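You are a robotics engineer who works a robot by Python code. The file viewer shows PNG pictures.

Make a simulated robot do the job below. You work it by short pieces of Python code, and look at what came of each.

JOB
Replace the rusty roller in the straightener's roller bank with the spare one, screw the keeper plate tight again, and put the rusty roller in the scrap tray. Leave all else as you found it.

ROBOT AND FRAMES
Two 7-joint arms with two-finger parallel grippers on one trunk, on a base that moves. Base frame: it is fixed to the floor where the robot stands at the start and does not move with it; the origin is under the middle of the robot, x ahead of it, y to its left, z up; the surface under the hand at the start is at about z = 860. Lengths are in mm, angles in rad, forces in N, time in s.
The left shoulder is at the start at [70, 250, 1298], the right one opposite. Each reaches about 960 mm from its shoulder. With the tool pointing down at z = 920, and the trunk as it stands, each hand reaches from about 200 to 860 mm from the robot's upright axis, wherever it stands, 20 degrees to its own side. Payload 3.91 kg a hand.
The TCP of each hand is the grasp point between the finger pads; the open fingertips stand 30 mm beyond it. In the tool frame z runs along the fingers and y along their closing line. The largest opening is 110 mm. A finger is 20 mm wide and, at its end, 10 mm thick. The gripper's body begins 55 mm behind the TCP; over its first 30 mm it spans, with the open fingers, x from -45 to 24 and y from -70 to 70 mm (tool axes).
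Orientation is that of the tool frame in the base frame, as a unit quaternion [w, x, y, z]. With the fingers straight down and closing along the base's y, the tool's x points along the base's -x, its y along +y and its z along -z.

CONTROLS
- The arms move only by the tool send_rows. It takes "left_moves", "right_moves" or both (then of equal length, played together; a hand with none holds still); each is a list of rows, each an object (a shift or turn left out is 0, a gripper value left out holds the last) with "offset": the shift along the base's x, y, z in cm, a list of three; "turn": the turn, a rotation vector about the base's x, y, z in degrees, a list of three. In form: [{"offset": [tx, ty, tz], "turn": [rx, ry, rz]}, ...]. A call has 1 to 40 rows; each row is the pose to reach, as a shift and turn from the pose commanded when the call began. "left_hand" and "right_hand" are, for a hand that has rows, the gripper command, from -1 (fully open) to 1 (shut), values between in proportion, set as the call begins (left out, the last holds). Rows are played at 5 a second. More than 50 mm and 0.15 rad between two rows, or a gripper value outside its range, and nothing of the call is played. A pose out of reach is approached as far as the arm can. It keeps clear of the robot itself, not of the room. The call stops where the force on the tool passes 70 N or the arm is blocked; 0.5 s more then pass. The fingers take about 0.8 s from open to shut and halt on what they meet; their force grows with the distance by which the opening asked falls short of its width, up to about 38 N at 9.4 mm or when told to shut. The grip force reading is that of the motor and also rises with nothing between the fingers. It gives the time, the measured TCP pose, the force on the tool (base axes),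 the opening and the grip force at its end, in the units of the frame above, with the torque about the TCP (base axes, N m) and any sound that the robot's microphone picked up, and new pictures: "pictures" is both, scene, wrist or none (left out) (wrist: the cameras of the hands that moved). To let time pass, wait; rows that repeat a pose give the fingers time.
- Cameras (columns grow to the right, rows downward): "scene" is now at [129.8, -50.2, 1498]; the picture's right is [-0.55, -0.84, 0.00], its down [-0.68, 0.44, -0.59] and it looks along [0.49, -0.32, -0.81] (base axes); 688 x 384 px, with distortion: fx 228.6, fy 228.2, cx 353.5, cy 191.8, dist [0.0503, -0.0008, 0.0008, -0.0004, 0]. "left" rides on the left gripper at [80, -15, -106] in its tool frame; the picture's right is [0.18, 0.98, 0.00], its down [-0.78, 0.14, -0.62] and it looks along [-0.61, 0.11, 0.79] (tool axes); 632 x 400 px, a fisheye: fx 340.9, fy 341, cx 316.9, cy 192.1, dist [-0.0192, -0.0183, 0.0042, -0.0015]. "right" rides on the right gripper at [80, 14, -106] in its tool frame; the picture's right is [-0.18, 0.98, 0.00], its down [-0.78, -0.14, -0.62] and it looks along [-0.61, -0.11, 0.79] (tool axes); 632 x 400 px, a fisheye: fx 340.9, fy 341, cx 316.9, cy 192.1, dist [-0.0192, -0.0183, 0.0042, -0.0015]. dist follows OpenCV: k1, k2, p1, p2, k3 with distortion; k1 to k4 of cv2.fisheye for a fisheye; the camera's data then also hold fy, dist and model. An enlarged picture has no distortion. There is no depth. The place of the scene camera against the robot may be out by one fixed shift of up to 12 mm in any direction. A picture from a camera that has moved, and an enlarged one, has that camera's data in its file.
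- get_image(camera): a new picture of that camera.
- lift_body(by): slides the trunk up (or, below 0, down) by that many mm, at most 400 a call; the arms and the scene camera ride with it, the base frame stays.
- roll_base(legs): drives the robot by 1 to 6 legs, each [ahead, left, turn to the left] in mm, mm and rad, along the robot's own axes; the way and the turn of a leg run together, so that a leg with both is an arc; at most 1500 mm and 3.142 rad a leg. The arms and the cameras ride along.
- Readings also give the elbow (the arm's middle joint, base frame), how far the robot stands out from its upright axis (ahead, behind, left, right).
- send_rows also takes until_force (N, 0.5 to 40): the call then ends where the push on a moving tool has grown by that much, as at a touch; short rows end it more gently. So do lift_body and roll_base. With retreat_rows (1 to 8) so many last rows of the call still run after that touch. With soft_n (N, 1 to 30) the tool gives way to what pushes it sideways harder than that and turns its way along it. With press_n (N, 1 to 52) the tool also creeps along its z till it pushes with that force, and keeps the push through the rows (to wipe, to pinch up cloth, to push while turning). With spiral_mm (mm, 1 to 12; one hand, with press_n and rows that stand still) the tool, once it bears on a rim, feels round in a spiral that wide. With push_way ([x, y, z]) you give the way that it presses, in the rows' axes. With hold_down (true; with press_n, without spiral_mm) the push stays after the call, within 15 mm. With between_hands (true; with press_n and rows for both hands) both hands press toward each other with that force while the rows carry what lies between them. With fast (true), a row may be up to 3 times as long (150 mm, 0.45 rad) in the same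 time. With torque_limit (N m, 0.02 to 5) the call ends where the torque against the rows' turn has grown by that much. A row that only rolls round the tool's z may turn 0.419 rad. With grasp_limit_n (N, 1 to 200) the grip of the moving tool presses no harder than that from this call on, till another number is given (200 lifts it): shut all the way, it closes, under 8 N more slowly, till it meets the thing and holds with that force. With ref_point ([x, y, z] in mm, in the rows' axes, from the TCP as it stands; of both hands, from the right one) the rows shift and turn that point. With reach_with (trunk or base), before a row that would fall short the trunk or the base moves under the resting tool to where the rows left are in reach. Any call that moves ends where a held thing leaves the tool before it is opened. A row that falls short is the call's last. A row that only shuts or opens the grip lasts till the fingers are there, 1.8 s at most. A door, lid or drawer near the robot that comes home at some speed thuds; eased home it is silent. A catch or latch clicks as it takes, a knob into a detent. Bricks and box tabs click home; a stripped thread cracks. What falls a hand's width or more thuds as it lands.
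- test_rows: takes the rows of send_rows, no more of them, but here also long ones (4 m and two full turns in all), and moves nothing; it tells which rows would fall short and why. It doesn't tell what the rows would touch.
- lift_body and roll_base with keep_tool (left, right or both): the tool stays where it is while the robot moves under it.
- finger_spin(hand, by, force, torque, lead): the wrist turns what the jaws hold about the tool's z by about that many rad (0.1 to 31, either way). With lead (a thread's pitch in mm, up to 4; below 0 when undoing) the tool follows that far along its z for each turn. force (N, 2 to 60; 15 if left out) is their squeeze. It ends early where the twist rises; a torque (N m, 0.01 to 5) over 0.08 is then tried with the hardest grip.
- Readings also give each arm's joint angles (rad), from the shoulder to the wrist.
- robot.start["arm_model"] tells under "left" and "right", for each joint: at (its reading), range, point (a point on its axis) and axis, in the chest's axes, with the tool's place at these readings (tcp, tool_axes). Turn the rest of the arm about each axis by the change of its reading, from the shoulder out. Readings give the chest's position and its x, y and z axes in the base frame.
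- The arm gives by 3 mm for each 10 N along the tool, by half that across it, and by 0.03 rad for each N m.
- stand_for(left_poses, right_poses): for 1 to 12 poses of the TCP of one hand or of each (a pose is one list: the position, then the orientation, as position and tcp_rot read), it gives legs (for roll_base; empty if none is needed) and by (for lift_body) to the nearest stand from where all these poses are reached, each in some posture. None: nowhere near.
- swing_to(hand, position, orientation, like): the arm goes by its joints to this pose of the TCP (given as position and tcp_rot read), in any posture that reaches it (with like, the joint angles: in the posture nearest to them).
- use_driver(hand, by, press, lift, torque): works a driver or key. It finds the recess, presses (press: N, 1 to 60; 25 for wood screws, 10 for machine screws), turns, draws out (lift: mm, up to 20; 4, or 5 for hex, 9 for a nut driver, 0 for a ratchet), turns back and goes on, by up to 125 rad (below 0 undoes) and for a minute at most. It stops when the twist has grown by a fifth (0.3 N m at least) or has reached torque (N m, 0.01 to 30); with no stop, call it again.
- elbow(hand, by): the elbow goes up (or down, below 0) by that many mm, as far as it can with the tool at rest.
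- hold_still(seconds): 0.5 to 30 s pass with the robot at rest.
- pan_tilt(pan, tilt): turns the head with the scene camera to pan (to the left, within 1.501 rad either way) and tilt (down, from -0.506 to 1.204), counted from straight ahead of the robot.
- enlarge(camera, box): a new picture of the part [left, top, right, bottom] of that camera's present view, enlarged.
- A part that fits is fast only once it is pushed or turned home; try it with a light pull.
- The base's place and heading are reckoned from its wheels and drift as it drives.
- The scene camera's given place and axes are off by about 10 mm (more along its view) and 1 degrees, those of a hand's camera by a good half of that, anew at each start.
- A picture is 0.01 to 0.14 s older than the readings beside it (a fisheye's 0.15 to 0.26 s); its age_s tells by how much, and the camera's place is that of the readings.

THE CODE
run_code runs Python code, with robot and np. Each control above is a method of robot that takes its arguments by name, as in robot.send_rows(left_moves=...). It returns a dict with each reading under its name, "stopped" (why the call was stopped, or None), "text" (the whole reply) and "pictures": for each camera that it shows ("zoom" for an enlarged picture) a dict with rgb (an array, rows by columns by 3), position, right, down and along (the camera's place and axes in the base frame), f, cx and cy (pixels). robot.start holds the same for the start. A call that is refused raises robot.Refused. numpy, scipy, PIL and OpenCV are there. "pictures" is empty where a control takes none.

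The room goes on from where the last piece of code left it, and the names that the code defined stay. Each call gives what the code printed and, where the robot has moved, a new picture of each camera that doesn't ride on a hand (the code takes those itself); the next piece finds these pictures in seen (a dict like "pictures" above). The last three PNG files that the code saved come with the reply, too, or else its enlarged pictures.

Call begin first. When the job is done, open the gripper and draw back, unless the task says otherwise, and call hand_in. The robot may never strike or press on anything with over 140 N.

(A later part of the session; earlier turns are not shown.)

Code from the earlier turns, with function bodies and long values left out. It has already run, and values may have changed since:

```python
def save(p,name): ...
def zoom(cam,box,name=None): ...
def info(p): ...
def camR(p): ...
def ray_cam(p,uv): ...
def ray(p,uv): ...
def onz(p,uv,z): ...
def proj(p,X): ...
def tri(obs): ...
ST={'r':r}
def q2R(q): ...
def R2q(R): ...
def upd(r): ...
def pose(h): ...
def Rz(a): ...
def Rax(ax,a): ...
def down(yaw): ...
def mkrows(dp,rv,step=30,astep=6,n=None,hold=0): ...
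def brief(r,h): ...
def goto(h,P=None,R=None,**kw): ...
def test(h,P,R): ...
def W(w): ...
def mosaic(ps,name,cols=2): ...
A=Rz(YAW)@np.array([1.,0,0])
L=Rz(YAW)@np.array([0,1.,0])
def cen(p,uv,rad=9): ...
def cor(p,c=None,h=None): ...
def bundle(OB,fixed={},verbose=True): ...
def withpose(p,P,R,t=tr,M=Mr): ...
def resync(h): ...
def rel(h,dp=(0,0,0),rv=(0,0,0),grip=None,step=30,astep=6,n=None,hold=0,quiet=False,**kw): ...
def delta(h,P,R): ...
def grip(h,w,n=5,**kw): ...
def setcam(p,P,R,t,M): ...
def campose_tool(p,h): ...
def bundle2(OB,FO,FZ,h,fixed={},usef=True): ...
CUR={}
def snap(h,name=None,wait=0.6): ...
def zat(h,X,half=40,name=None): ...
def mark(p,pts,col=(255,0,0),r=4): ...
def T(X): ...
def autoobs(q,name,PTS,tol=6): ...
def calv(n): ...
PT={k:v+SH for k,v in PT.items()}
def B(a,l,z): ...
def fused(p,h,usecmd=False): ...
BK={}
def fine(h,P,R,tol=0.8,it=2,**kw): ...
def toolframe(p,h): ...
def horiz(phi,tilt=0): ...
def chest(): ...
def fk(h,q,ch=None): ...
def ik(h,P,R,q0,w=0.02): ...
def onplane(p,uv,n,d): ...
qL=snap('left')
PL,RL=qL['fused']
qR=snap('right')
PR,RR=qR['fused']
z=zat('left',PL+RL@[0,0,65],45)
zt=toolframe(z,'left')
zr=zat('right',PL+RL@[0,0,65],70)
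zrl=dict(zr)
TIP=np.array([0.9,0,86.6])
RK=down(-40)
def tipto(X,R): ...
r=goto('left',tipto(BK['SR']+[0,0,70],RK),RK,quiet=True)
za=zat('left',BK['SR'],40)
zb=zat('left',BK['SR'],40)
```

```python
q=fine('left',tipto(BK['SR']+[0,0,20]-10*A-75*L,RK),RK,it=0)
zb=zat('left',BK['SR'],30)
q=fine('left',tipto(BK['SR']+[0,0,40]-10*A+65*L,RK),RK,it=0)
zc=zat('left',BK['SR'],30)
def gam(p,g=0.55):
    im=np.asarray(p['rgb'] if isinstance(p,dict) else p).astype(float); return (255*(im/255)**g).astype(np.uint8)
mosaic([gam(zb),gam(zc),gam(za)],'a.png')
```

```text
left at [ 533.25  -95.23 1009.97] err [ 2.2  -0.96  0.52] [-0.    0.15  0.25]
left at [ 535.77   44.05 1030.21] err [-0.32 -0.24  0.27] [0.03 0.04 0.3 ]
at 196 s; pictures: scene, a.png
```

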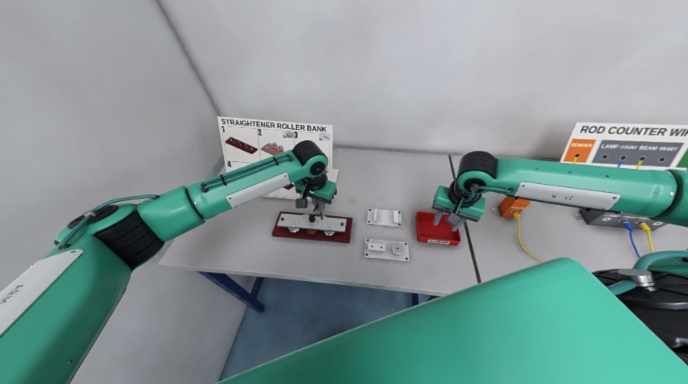

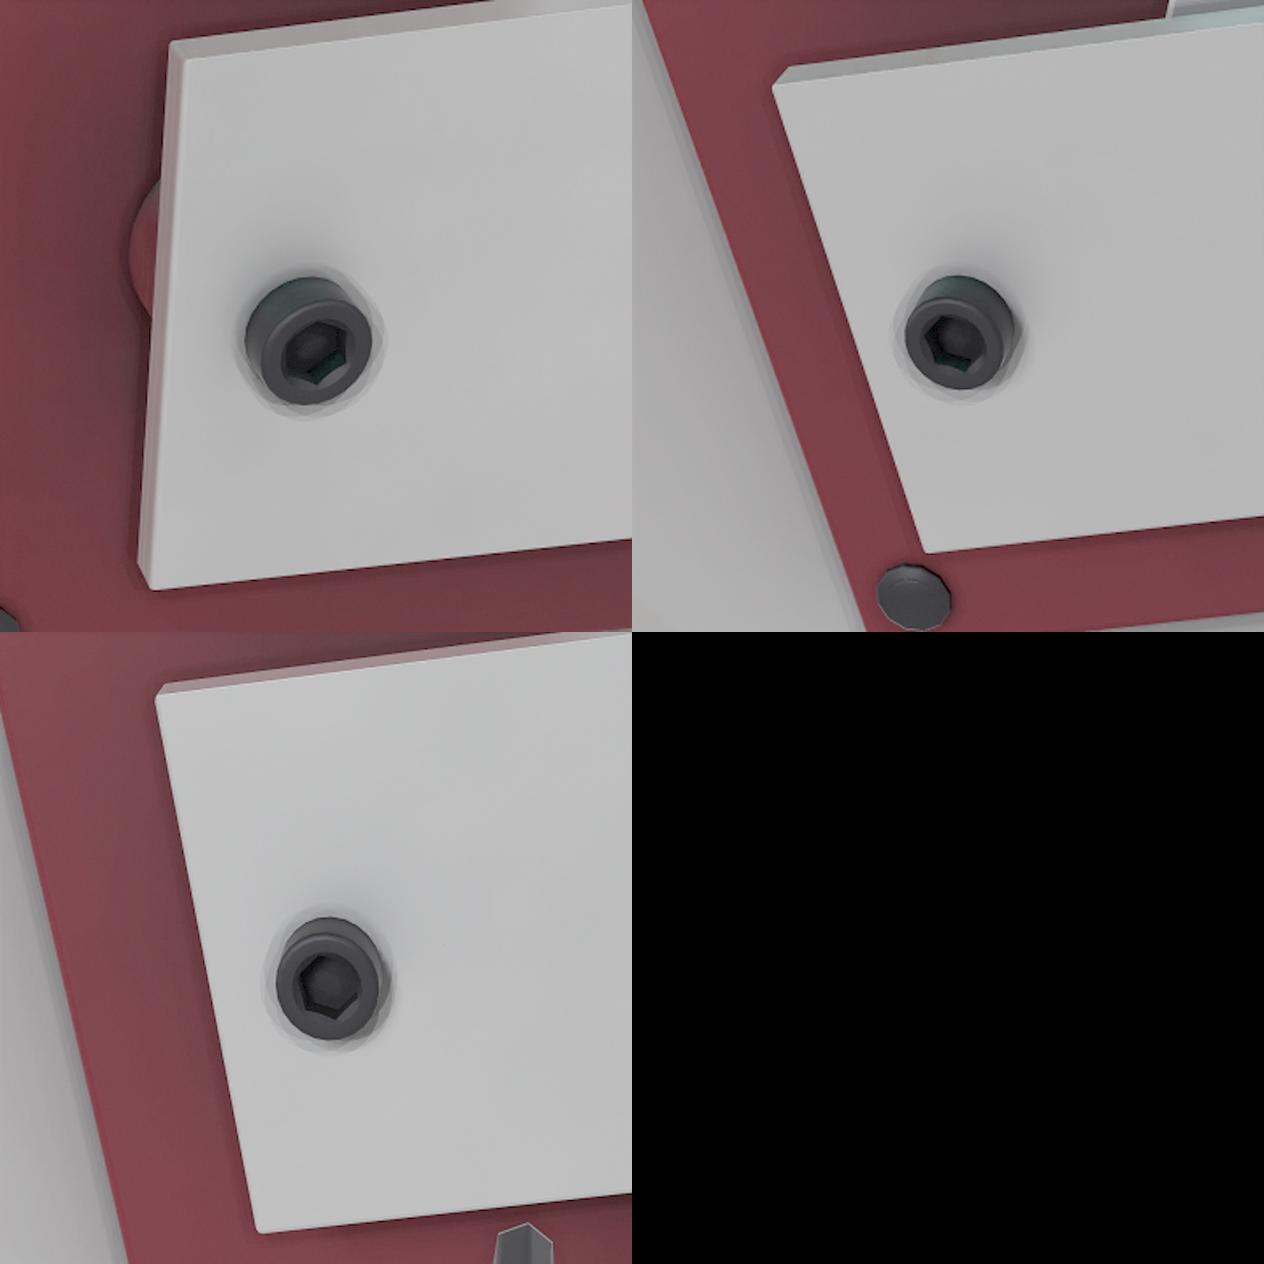

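```python
X,res=tri([(zb,(315,352)),(zc,(954-632,343)),(za,(327,989-632))]); print(X,T(X),res); SR=X
for o in [[(184,59),(774-632,88),(157,699-632)],[(152,589),(927-632,552),(259,1232-632)]]:
    X,res=tri(list(zip((zb,zc,za),o))); print('plate',T(X),res)
hx=onz(za,[(322,1019-632-0),(338,1022-632),(361,998-632),(352,964-632),(319,954-632),(294,980-632),(304,1012-632)],SR[2]); print(T(hx-SR))
q=fine('left',tipto(SR+[0,0,8],RK),RK,it=1,step=15)
z=zat('left',SR,30); zt=toolframe(z,'left')
save({'rgb':mark({**zt,'rgb':gam(z)},[TIP,TIP+[0,0,8]])},'a.png')
```

```text
[ 490.87 -236.36  907.68] [544.41 -21.02 907.68] [0.14 0.17 0.27]
plate [519.99 -32.74 901.61] [0.26 0.18 0.25]
plate [568.88 -32.45 902.18] [0.05 0.1  0.14]
[[ 2.86 -0.78  0.  ]
 [ 3.3   0.67  0.  ]
 [ 1.39  3.16  0.  ]
 [-1.7   2.79  0.  ]
 [-2.91 -0.1   0.  ]
 [-0.89 -2.8   0.  ]
 [ 2.05 -2.36  0.  ]]
left at [ 545.59  -22.66 1000.69] err [-0.32  1.38  1.59] [-0.08  0.15 -0.24]
at 200 s; pictures: scene, a.png
```

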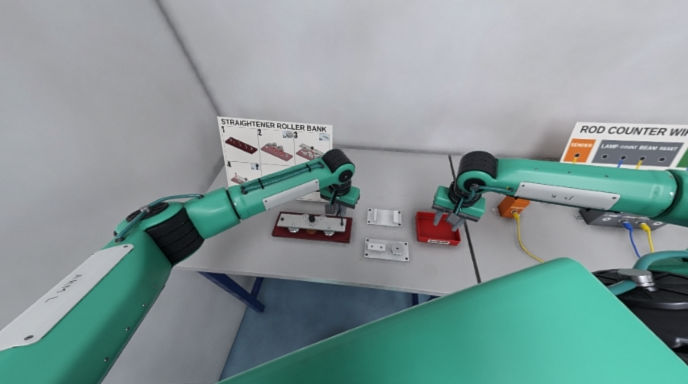

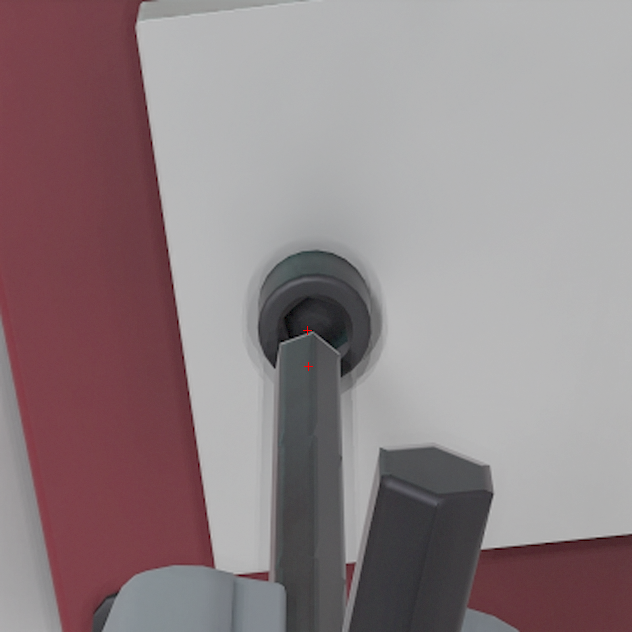

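```python
RK=down(-16.5)
q=fine('left',tipto(SR+[0,0,7],RK),RK,it=1,step=15)
def keyview(S,name='a.png'):
    q=CUR['left']; P,R=q['fused']; hgt=(P+R@TIP)[2]-S[2]
    z=zat('left',S,30); zt=toolframe(z,'left')
    save({'rgb':mark({**zt,'rgb':gam(z)},[TIP,TIP+[0,0,hgt]])},name); print('height',hgt)
    return zt,hgt
zt,hgt=keyview(SR)
```

```text
left at [ 546.37  -20.87 1002.55] err [-1.07 -0.04 -1.27] [ 0.21 -0.27  0.28]
height 8.272717073128774
at 203 s; pictures: scene, a.png
```

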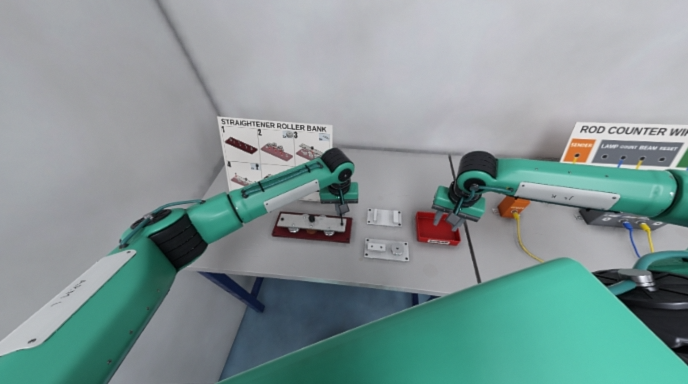

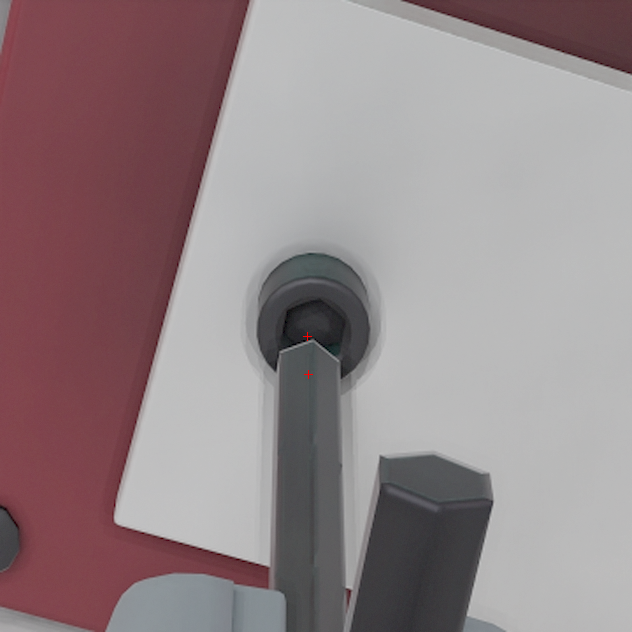

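```python
def keycorr(zt,hgt,uv,dz=2):
    X=onplane(zt,[uv],[0,0,1],TIP[2]+hgt); e=X-TIP; e[2]=dz; print('corr',e)
    P,R=CUR['left']['fused']; rel('left',R@e,n=2,hold=2,quiet=True)
keycorr(zt,hgt,(313,329))
r=upd(robot.use_driver(hand='left',by=-4,press=10,lift=5)); print(r['text']); resync('left')
q=snap('left'); print(T(q['fused'][0]+q['fused'][1]@TIP))
zt,hgt=keyview(SR)
```

```text
corr [0.71 0.37 2.  ]
time_s: 255.5
left_position: [490.7, -235.1, 994.3]
left_tcp_rot: [0.005, 0.163, 0.987, 0.0]
left_ft_force: [1.2, 0.3, -0.2]
left_moment: [0.02, 0.0, 0.01]
left_gripper_width: 4.1
left_grasp_force: 37.6
left_joint angles: [0.927, -0.012, -1.243, 1.353, 0.855, -1.691, 0.88]
left_elbow: [340.4, 104.3, 1153.4]
right_position: [324.9, -502.7, 1059.9]
right_tcp_rot: [-0.001, 0.341, 0.94, 0.0]
right_ft_force: [0.2, 1.0, -0.6]
right_moment: [-0.05, -0.02, 0.04]
right_gripper_width: 39.6
right_grasp_force: 0.0
right_joint angles: [0.585, 1.41, -0.963, 2.281, -1.922, 1.382, -1.587]
right_elbow: [69.5, -763.3, 1328.3]
trunk travel left (down, up): [-823.0, 117.0]
robot x, y, heading: [-52.4, -119.5, 0.001]
stands out: [593.0, 290.0, 311.0, 722.0]
chest position: [-49.2, -123.4, 1388.5]
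chest axes: [[1.0, 0.001, -0.0032], [-0.001, 1.0, 0.002], [0.0032, -0.002, 1.0]]
head pan, tilt: [-0.302, 0.901]
turned: -3.979
[543.7  -20.23 908.39]
height 0.7075637293909267
at 256 s; pictures: scene, a.png
```

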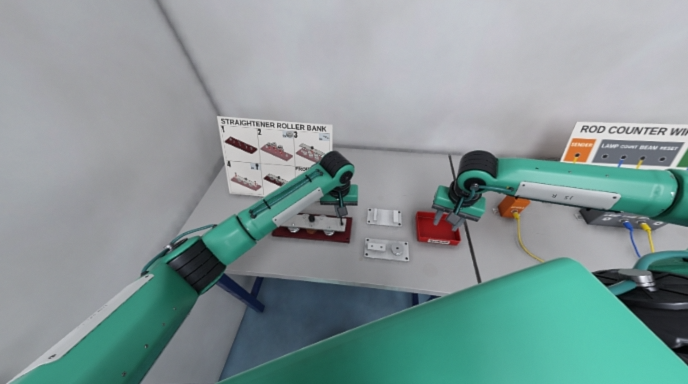

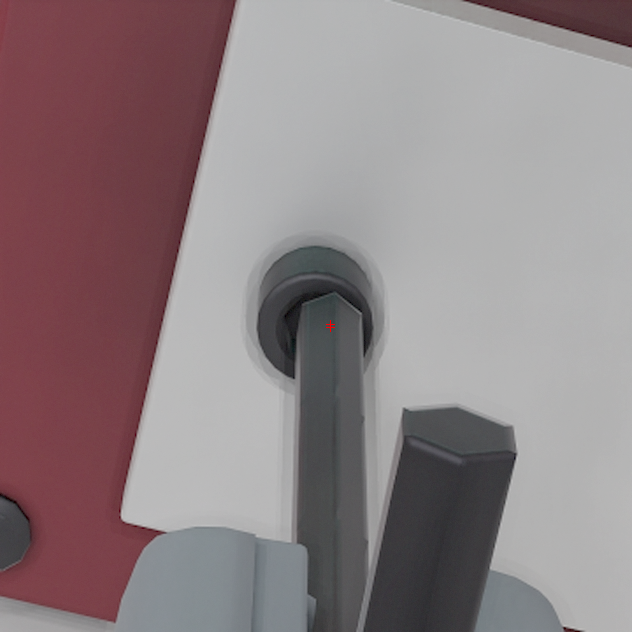

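```python
r=rel('left',(0,0,12),step=4,quiet=True)
q=fine('left',tipto(SR+[0,0,25]+20*A+15*L,down(-40)),down(-40),it=0)
za2=zat('left',SR,30)
q=fine('left',tipto(SR+[0,0,40]-10*A+65*L,down(-40)),down(-40),it=0)
zc2=zat('left',SR,30)
mosaic([gam(za2),gam(zc2),gam(za),gam(zc)],'a.png')
```

```text
left at [ 565.86   -7.03 1020.41] err [-0.59  0.76 -1.13] [-0.07 -0.19  0.14]
left at [ 535.53   43.29 1032.99] err [-0.26  0.43  1.29] [0.08 0.2  0.19]
at 261 s; pictures: scene, a.png
```

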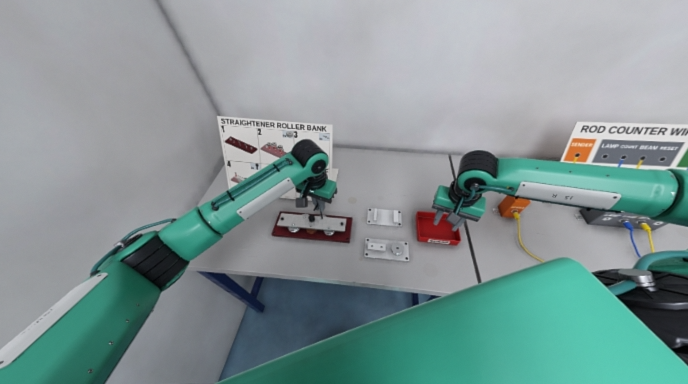

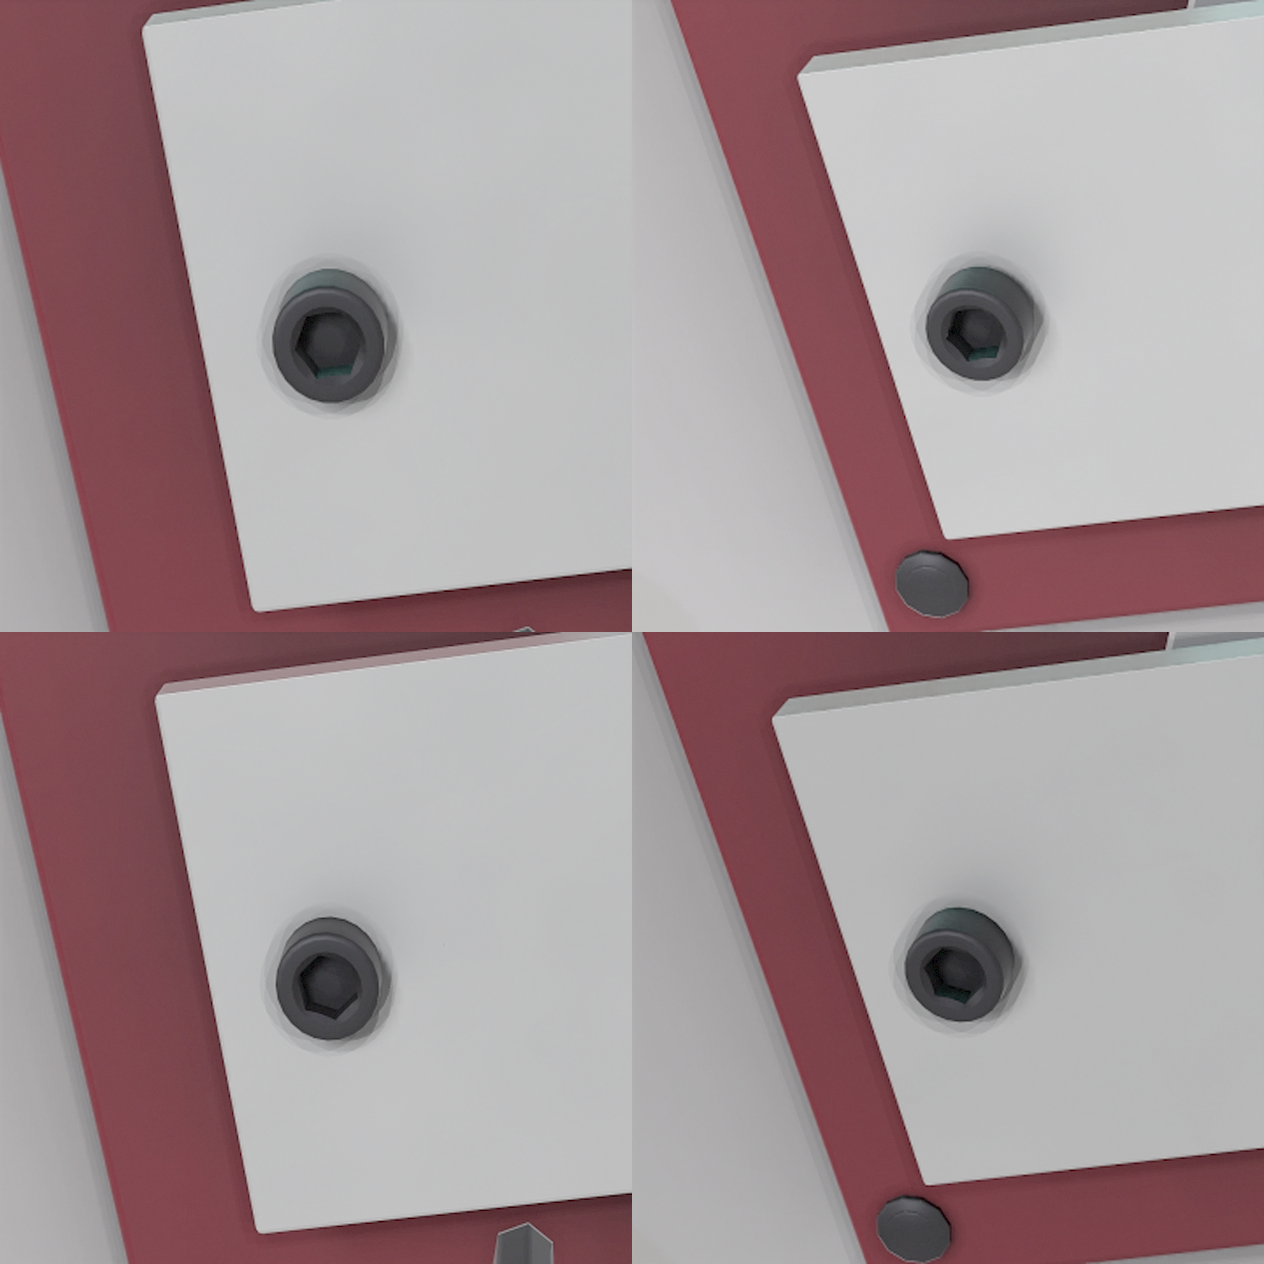

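```python
SL=BK['SL'].copy(); SL[2]=SR[2]
R_=down(-23.5)
goto('left',tipto(SR+[0,0,55]+65*L,R_),R_,quiet=True)
goto('left',tipto(SL+[0,0,55]-60*L,R_),R_,quiet=True)
q=fine('left',tipto(SL+[0,0,30]-60*L,R_),R_,it=0); la=zat('left',SL,30)
q=fine('left',tipto(SL+[0,0,25]+50*L+5*A,R_),R_,it=0); lb=zat('left',SL,30)
print(T(ST['r']['left_elbow']))
mosaic([mark({**la,'rgb':gam(la)},[SL]),mark({**lb,'rgb':gam(lb)},[SL])],'a.png')
```

```text
left t 263.7 pos [ 551.9  -90.1 1050.6] q [-0.001, 0.203, 0.979, 0.0] F [-0.8, 0.0, 0.7] M [-0.04, -0.03, 0.0] w 4.1 g 38.1 stop None
   > left joints allow a turn about the tool's z of: [3.665, -2.618]
   read-cmd [-2.94  3.55  1.32] [0.02 0.11 0.07]
   (resynced)
left at [ 547.19  133.54 1023.79] err [-1.03  1.81  0.49] [-0.06 -0.12 -0.11]
left at [ 551.81  246.38 1019.09] err [-0.65 -1.03  0.19] [ 0.07  0.33 -0.11]
[ 202.11  377.06 1189.  ]
at 267 s; pictures: scene, a.png
```

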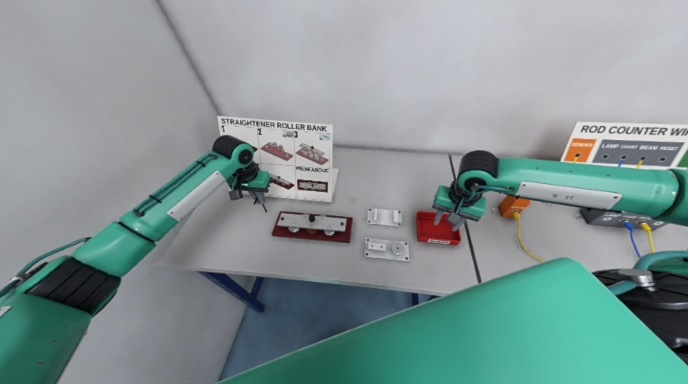

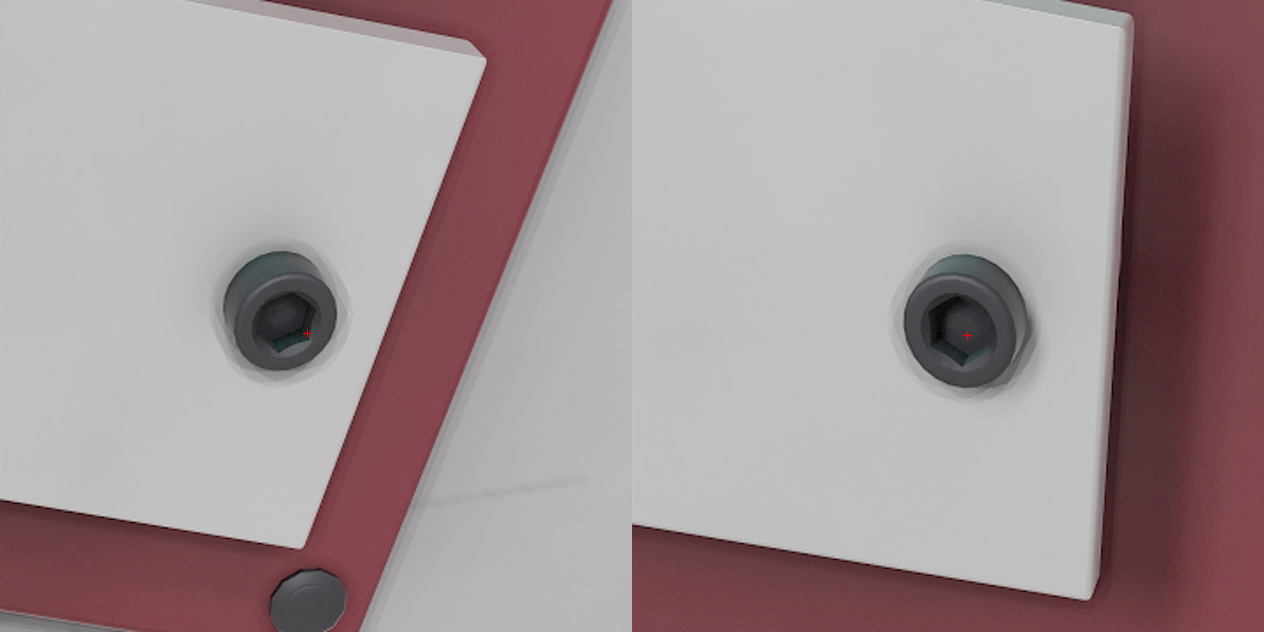

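```python
X,res=tri([(la,(285,322)),(lb,(961-632,331))]); print(T(X),res)
SL=(onz(la,[(285,322)],907.5)+onz(lb,[(961-632,331)],907.5))/2; print(T(SL))
hx=onz(lb,[(963-632,366),(996-632,350),(993-632,314),(958-632,293),(929-632,310),(931-632,346)],907.5); hx=T(hx-hx.mean(0)); ang=np.degrees(np.arctan2(hx[:,1],hx[:,0]))%60; print(ang)
a0=np.degrees(np.angle(np.exp(6j*np.radians(ang)).mean()))/6; yaw=-23.5+a0; print(yaw)
RK=down(yaw)
q=fine('left',tipto(SL+[0,0,8],RK),RK,it=1,step=15)
zt,hgt=keyview(SL)
```

```text
[546.04 194.21 903.91] [0.18 0.18]
[544.85 193.9  907.5 ]
[3.72 8.67 4.72 7.46 7.29 5.12]
-17.335782233533827
left at [ 548.38  194.22 1002.42] err [-2.63 -0.22 -0.32] [ 0.28 -0.04 -0.22]
height 8.32295725217989
at 270 s; pictures: scene, a.png
```

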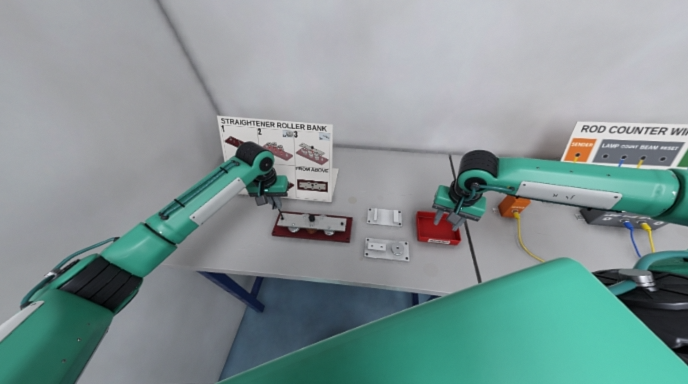

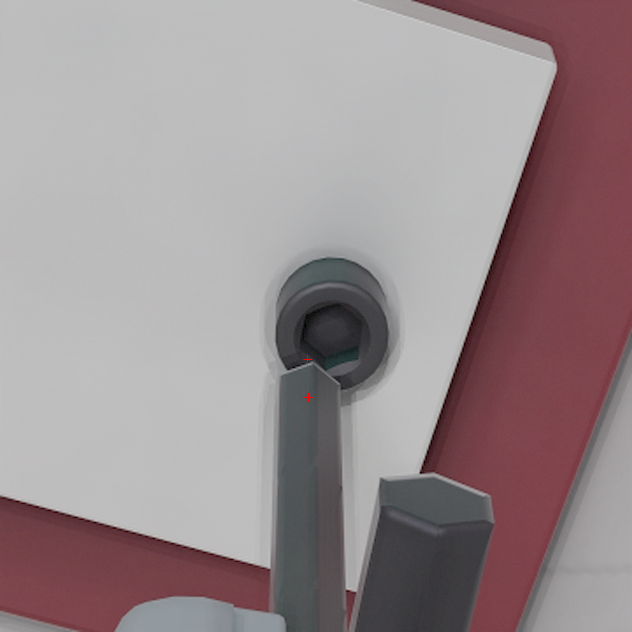

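```python
keycorr(zt,hgt,(332,337),dz=1.5)
q=snap('left'); zt,hgt=keyview(SL)
```

```text
corr [2.26 1.72 1.5 ]
height 8.255963376031787
at 272 s; pictures: scene, a.png
```

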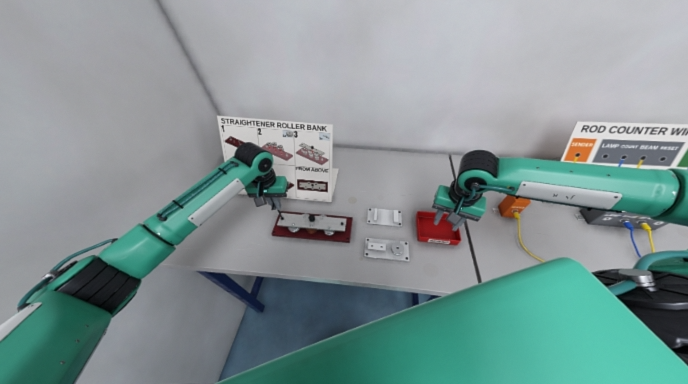

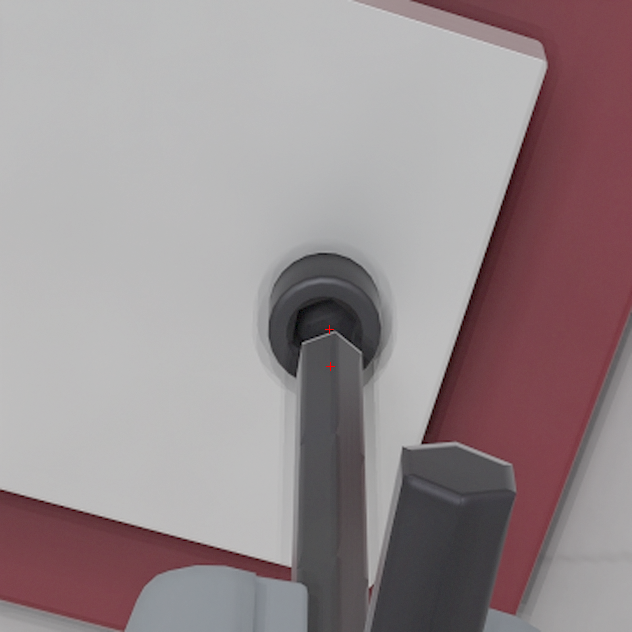

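```python
keycorr(zt,hgt,(325,331),dz=1.5)
r=upd(robot.use_driver(hand='left',by=-4,press=10,lift=5)); brief(r,'left'); resync('left')
q=snap('left'); print(T(q['fused'][0]+q['fused'][1]@TIP))
zt,hgt=keyview(SL,'b.png')
r=rel('left',(0,0,12),step=4,quiet=True)
q=fine('left',tipto(SL+[0,0,25]+50*L+5*A,R_),R_,it=0); lb2=zat('left',SL,30)
mosaic([gam(lb),gam(lb2)],'a.png')
```

```text
corr [-0.28 -0.33  1.5 ]
left t 311.3 pos [576.3 -37.9 995.9] q [0.008, -0.333, 0.943, 0.001] F [-0.5, -0.2, 0.7] M [-0.01, 0.02, 0.04] w 4.1 g 38.0 stop None
   > turned: -3.979
[543.59 196.03 909.19]
height 1.6899837552272174
left at [ 551.17  243.08 1019.21] err [-0.41  0.82 -0.11] [-0.12 -0.08  0.12]
at 316 s; pictures: scene, b.png, a.png
```

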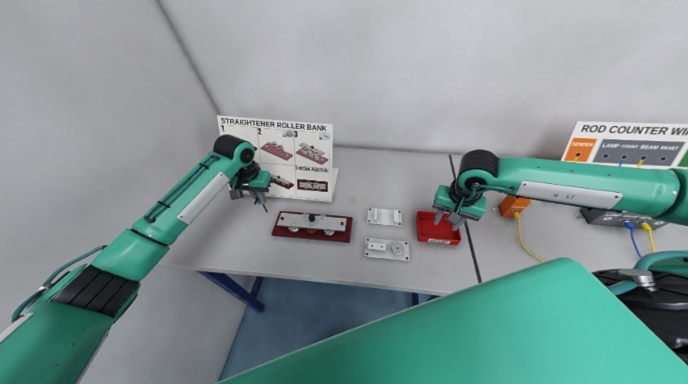

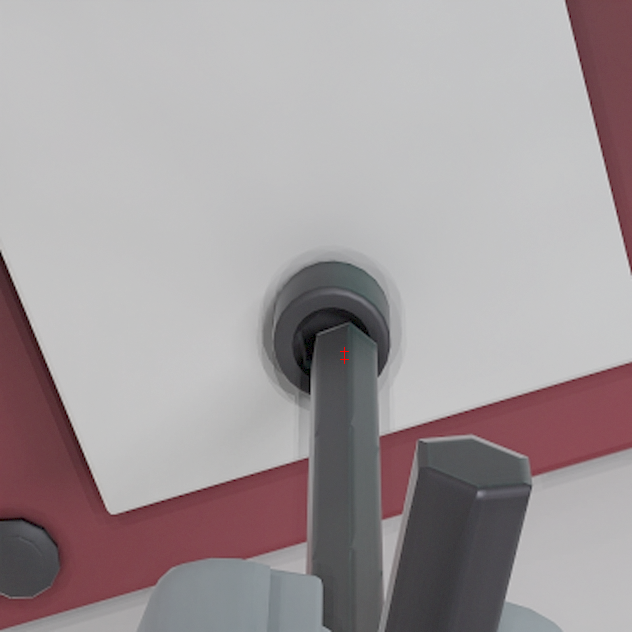

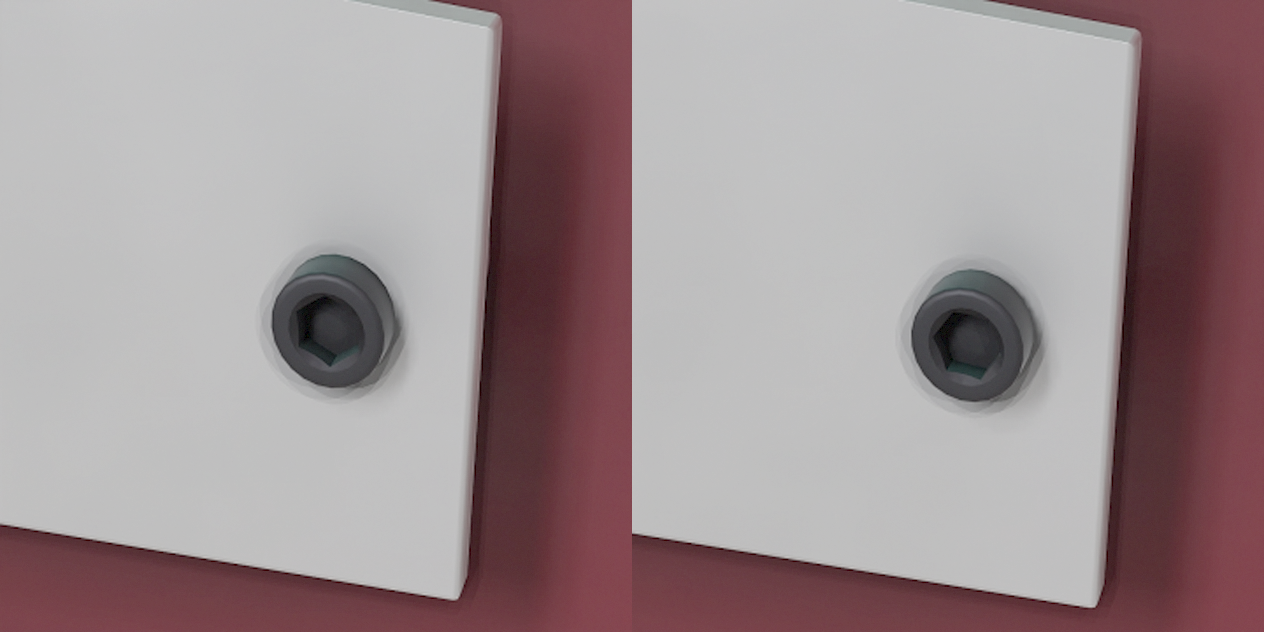

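```python
goto('left',B(500,270,1090),R_,quiet=True)
goto('left',B(400,330,1090),R_,quiet=True); print(T(ST['r']['left_elbow']))
RS=down(-60)
goto('right',SR+[0,0,100],RS,grip=W(22),quiet=True); print(ST['r']['right_joint angles'],ST['r']['right_elbow'])
q=fine('right',SR+[0,0,36],RS,it=1,step=15)
def rview(S,name='a.png',half=35,g=0.6,extra=[]):
    q=CUR['right']; P,R=q['fused']; d=P[2]-S[2]
    z=zat('right',S,half); zt=toolframe(z,'right')
    save({'rgb':mark({**zt,'rgb':gam(z,g)},[[0,0,d]]+extra)},name); print('depth',d)
    return zt,d
zt,d=rview(SR+[0,0,0.5])
```

```text
[  61.71  482.53 1222.6 ]
[0.841, 0.501, -1.103, 1.754, -2.18, 1.733, -1.049] [288.1, -545.3, 1154.0]
right at [545.29 -18.87 942.  ] err [-0.88 -2.15  1.68] [ 0.14  0.01 -0.32]
depth 33.82018626171339
at 326 s; pictures: scene, a.png
```

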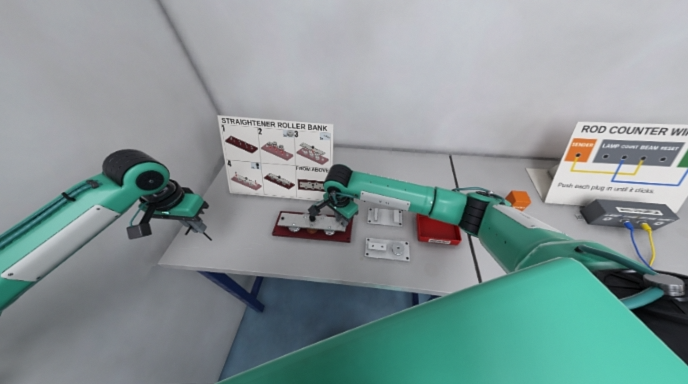

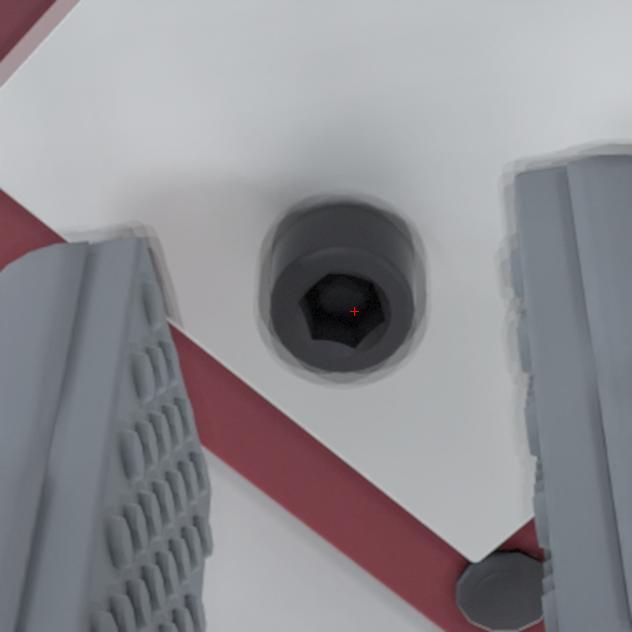

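```python
def rcorr(zt,d,uv,dz=0,tgt=(0,0)):
    X=onplane(zt,[uv],[0,0,1],d); e=X-[tgt[0],tgt[1],0]; e[2]=dz; print('corr',e)
    P,R=CUR['right']['fused']; rel('right',R@e,n=2,hold=2,quiet=True)
rcorr(zt,d,(343,310),dz=3)
r=rel('right',(0,0,-11),n=22,until_force=2.5)
r=upd(robot.hold_still(seconds=1)); brief(r,'right')
q=snap('right'); print(T(q['fused'][0]))
zt,d=rview(SR+[0,0,0.5])
```

```text
corr [ 0.18 -0.73  3.  ]
right t 331.9 pos [ 489.  -235.1  930.9] q [0.001, 0.498, 0.867, -0.001] F [0.5, 0.1, 0.5] M [-0.01, -0.01, 0.01] w 21.9 g 0.1 stop stopped in row 22 (right hand): the force on the tool changed by as much as was asked; the commanded pose now lies on the row's line, as far along as the tool got
   > right joints allow a turn about the tool's z of: [4.538, -2.094]
   > stopped in row 22 (right hand): the force on the tool changed by as much as was asked; the commanded pose now lies on the row's line, as far along as the tool got
   read-cmd [-2.82 -0.14  2.9 ] [-0.01 -0.03 -0.07]
   (resynced)
right t 332.9 pos [ 489.1 -235.1  930.9] q [0.001, 0.498, 0.867, -0.001] F [-0.7, -0.1, 0.2] M [-0.01, 0.0, -0.02] w 21.9 g 0.1 stop None
[542.53 -20.84 930.71]
depth 22.52660037680471
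at 334 s; pictures: scene, a.png
```

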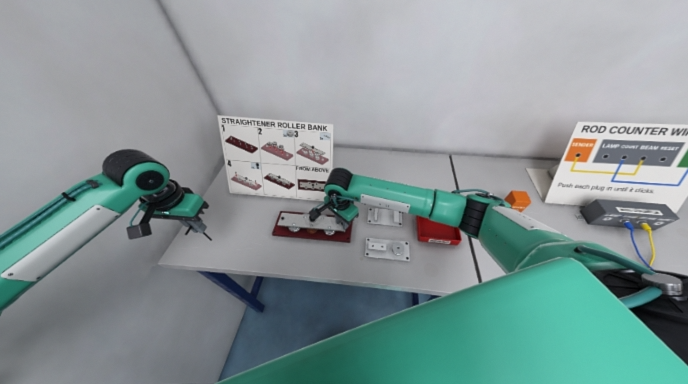

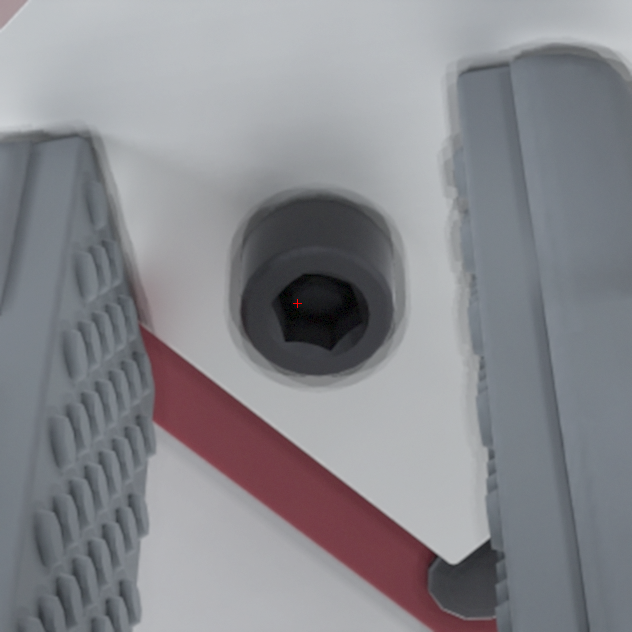

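```python
rcorr(zt,23.4,(317,311),dz=-1.0)
q=snap('right'); print(T(q['fused'][0]))
zt,d=rview(SR+[0,0,-0.4])
```

```text
corr [-1.34  1.03 -1.  ]
[544.52 -20.49 932.58]
depth 25.295996972779562
at 335 s; pictures: scene, a.png
```

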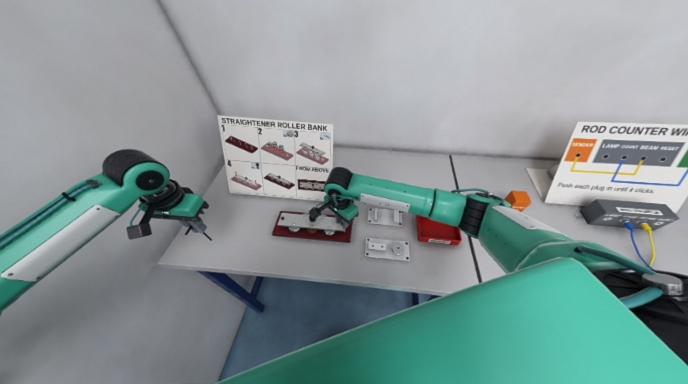

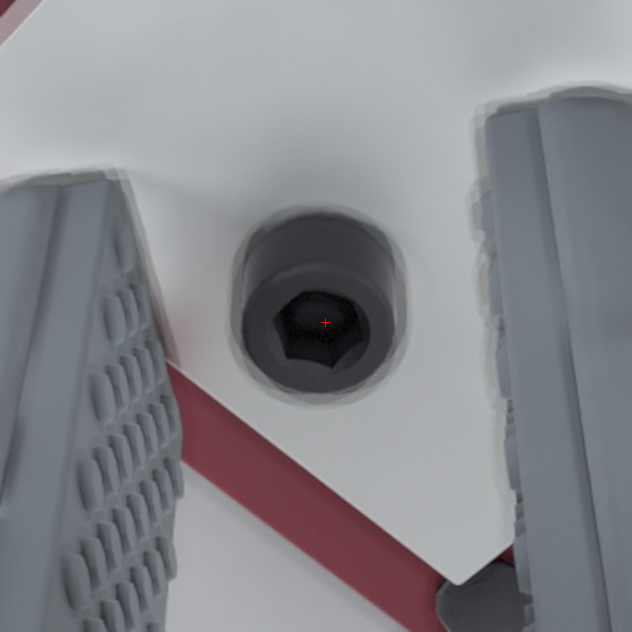

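```python
r=upd(robot.finger_spin(hand='right',by=-12.5,force=15,lead=-1.0)); brief(r,'right'); resync('right'); print(r['right_joint angles'])
q=snap('right'); print(T(q['fused'][0]))
zt,d=rview(SR+[0,0,1.6])
```

```text
right t 386.1 pos [ 492.2 -237.3  934.6] q [-0.003, 0.521, 0.854, -0.001] F [-0.2, 0.1, 1.1] M [0.0, 0.02, 0.01] w 15.4 g 0.1 stop None
   > fingers rolled: -12.497
   > strokes: 6
[0.986, 0.539, -1.459, 1.644, -2.082, 1.419, -0.927]
[545.66 -21.   934.85]
depth 25.570065527247834
at 387 s; pictures: scene, a.png
```

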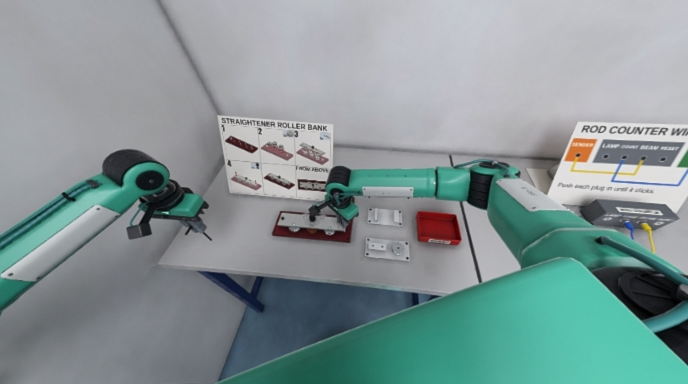

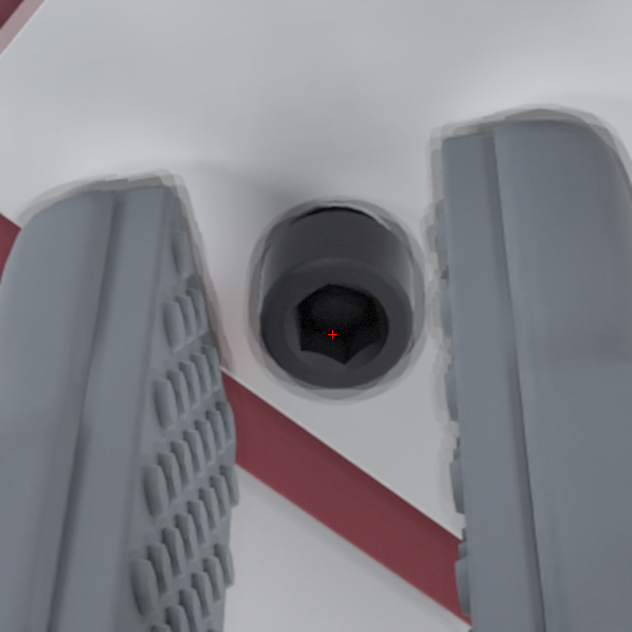

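```python
rcorr(zt,d,(337,324),dz=0)
r=upd(robot.finger_spin(hand='right',by=-31,force=15,lead=-1.0)); brief(r,'right'); resync('right'); print(r['right_joint angles'])
q=snap('right'); print(T(q['fused'][0]))
zt,d=rview(SR+[0,0,6.5])
```

```text
corr [0.69 0.43 0.  ]
right t 438.3 pos [ 491.2 -239.   941.8] q [-0.006, -0.325, 0.946, 0.0] F [-0.3, -0.1, 0.0] M [0.01, 0.02, 0.01] w 8.3 g 24.0 stop it has come off its thread and is still held
   > fingers rolled: -14.312
   > strokes: 6
   > stopped: it has come off its thread and is still held
[1.21, 0.536, -1.747, 1.655, -1.922, 1.257, -2.599]
[545.95 -22.57 941.41]
depth 27.231936317469945
at 439 s; pictures: scene, a.png
```

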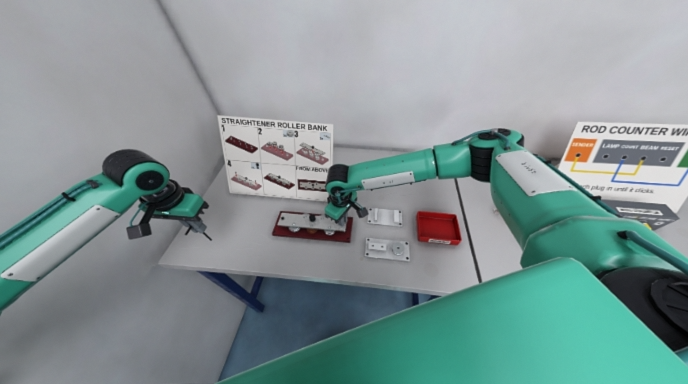

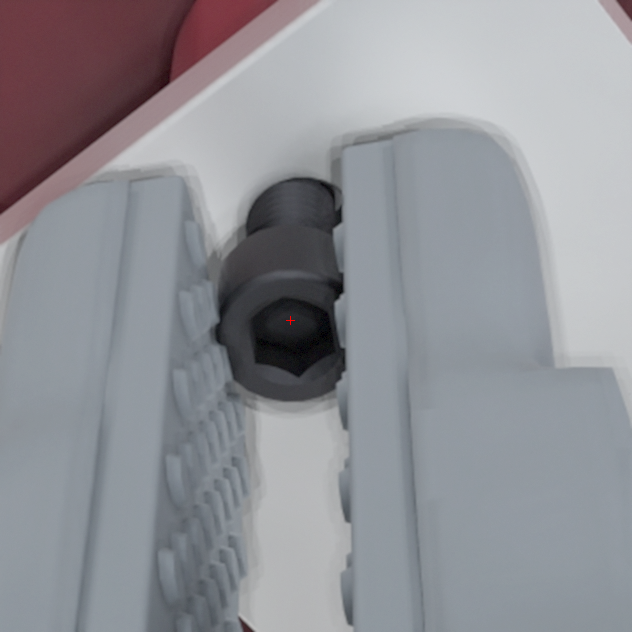

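```python
r=rel('right',(0,0,14),step=2)
r=rel('right',(0,0,30),step=10,quiet=True)
q=snap('right'); P,R=q['fused']
z=zat('right',P+R@[0,0,35],30); zt=toolframe(z,'right')
z2=zat('right',SR-[0,0,6],30)
mosaic([mark({**zt,'rgb':gam(z)},[[0,0,25],[0,0,31],[0,0,43]]),gam(z2)],'a.png')
```

```text
right t 440.5 pos [ 490.5 -238.6  956.2] q [-0.006, -0.325, 0.946, 0.0] F [-0.1, -0.3, -0.6] M [-0.01, -0.02, 0.0] w 8.3 g 24.5 stop None
   > right joints allow a turn about the tool's z of: [6.283, -0.349]
   read-cmd [-0.7  0.4  0.4] [0. 0. 0.]
at 442 s; pictures: scene, a.png
```

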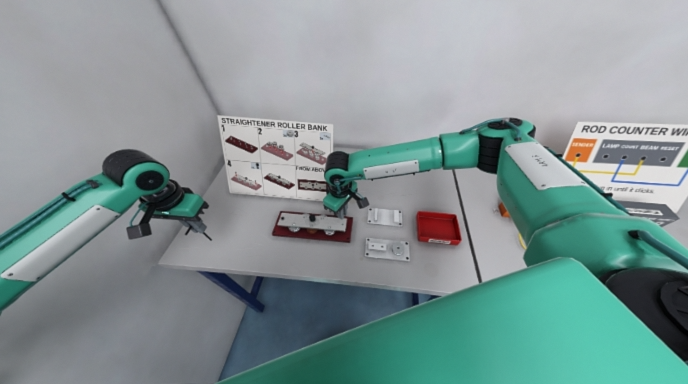

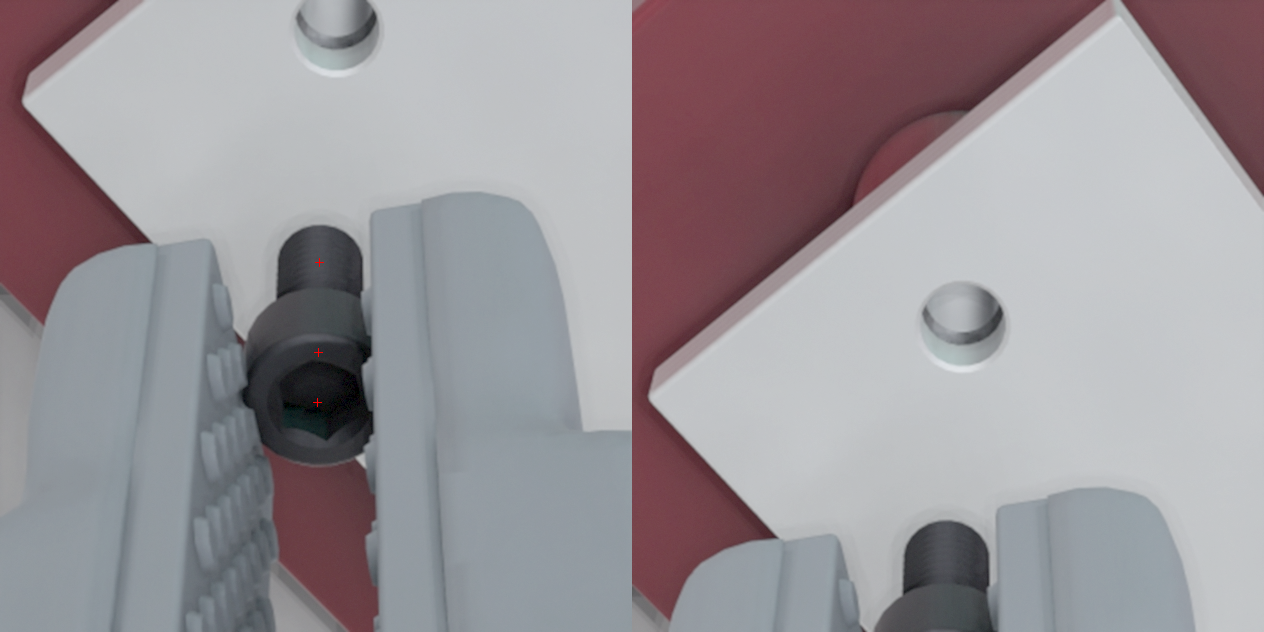

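```python
goto('right',None,down(-60),quiet=True)
r=upd(robot.elbow(hand='right',by=-100)); print(r['right_elbow'],r['right_joint angles'])
H1=PT['h1'].copy(); H2=PT['h2'].copy(); print(T(H1),T(H2))
RS=down(-60)
goto('right',H1+[0,0,100],RS,quiet=True)
q=fine('right',H1+[0,0,43+10],RS,it=1,step=15)
zt,d=rview(H1,half=30,extra=[[0,0,43]])
```

```text
[280.3, -543.9, 1142.2] [0.792, 0.492, -1.082, 1.728, -2.231, 1.707, -1.077]
[ 484.85 -164.82  876.07] [ 484.87 -132.86  875.93]
right at [ 486.06 -165.79  927.85] err [-1.2   0.97  1.23] [0.04 0.06 0.01]
depth 51.77459274485466
at 452 s; pictures: scene, a.png
```

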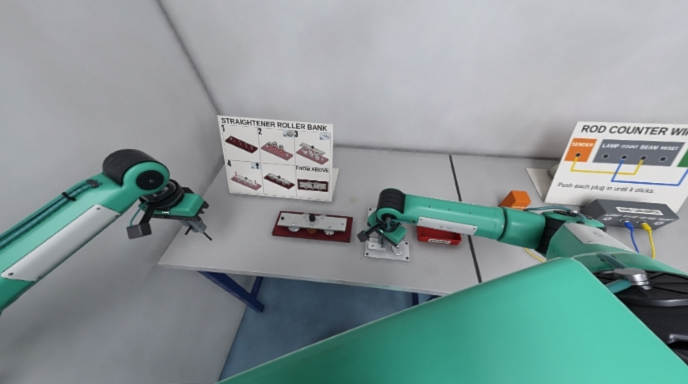

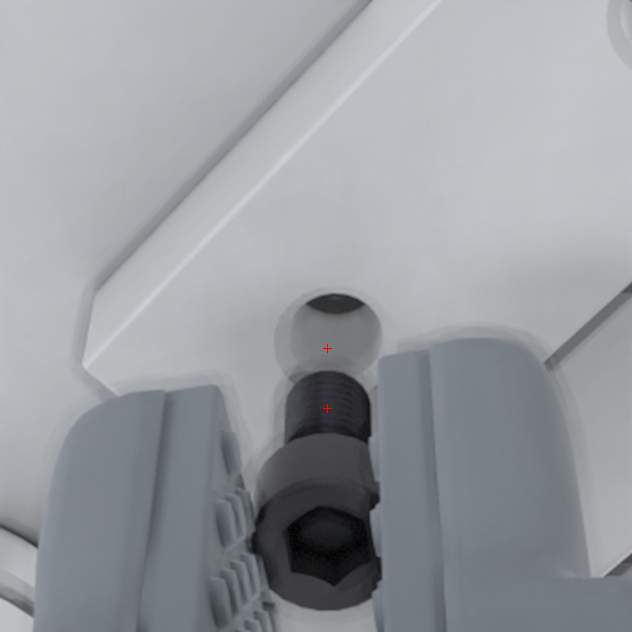

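```python
rcorr(zt,d,(329,334),dz=5.5)
q=snap('right'); zt,d=rview(H1,half=30,extra=[[0,0,43]])
```

```text
corr [1.06 0.33 5.5 ]
depth 46.49159709507887
at 454 s; pictures: scene, a.png
```

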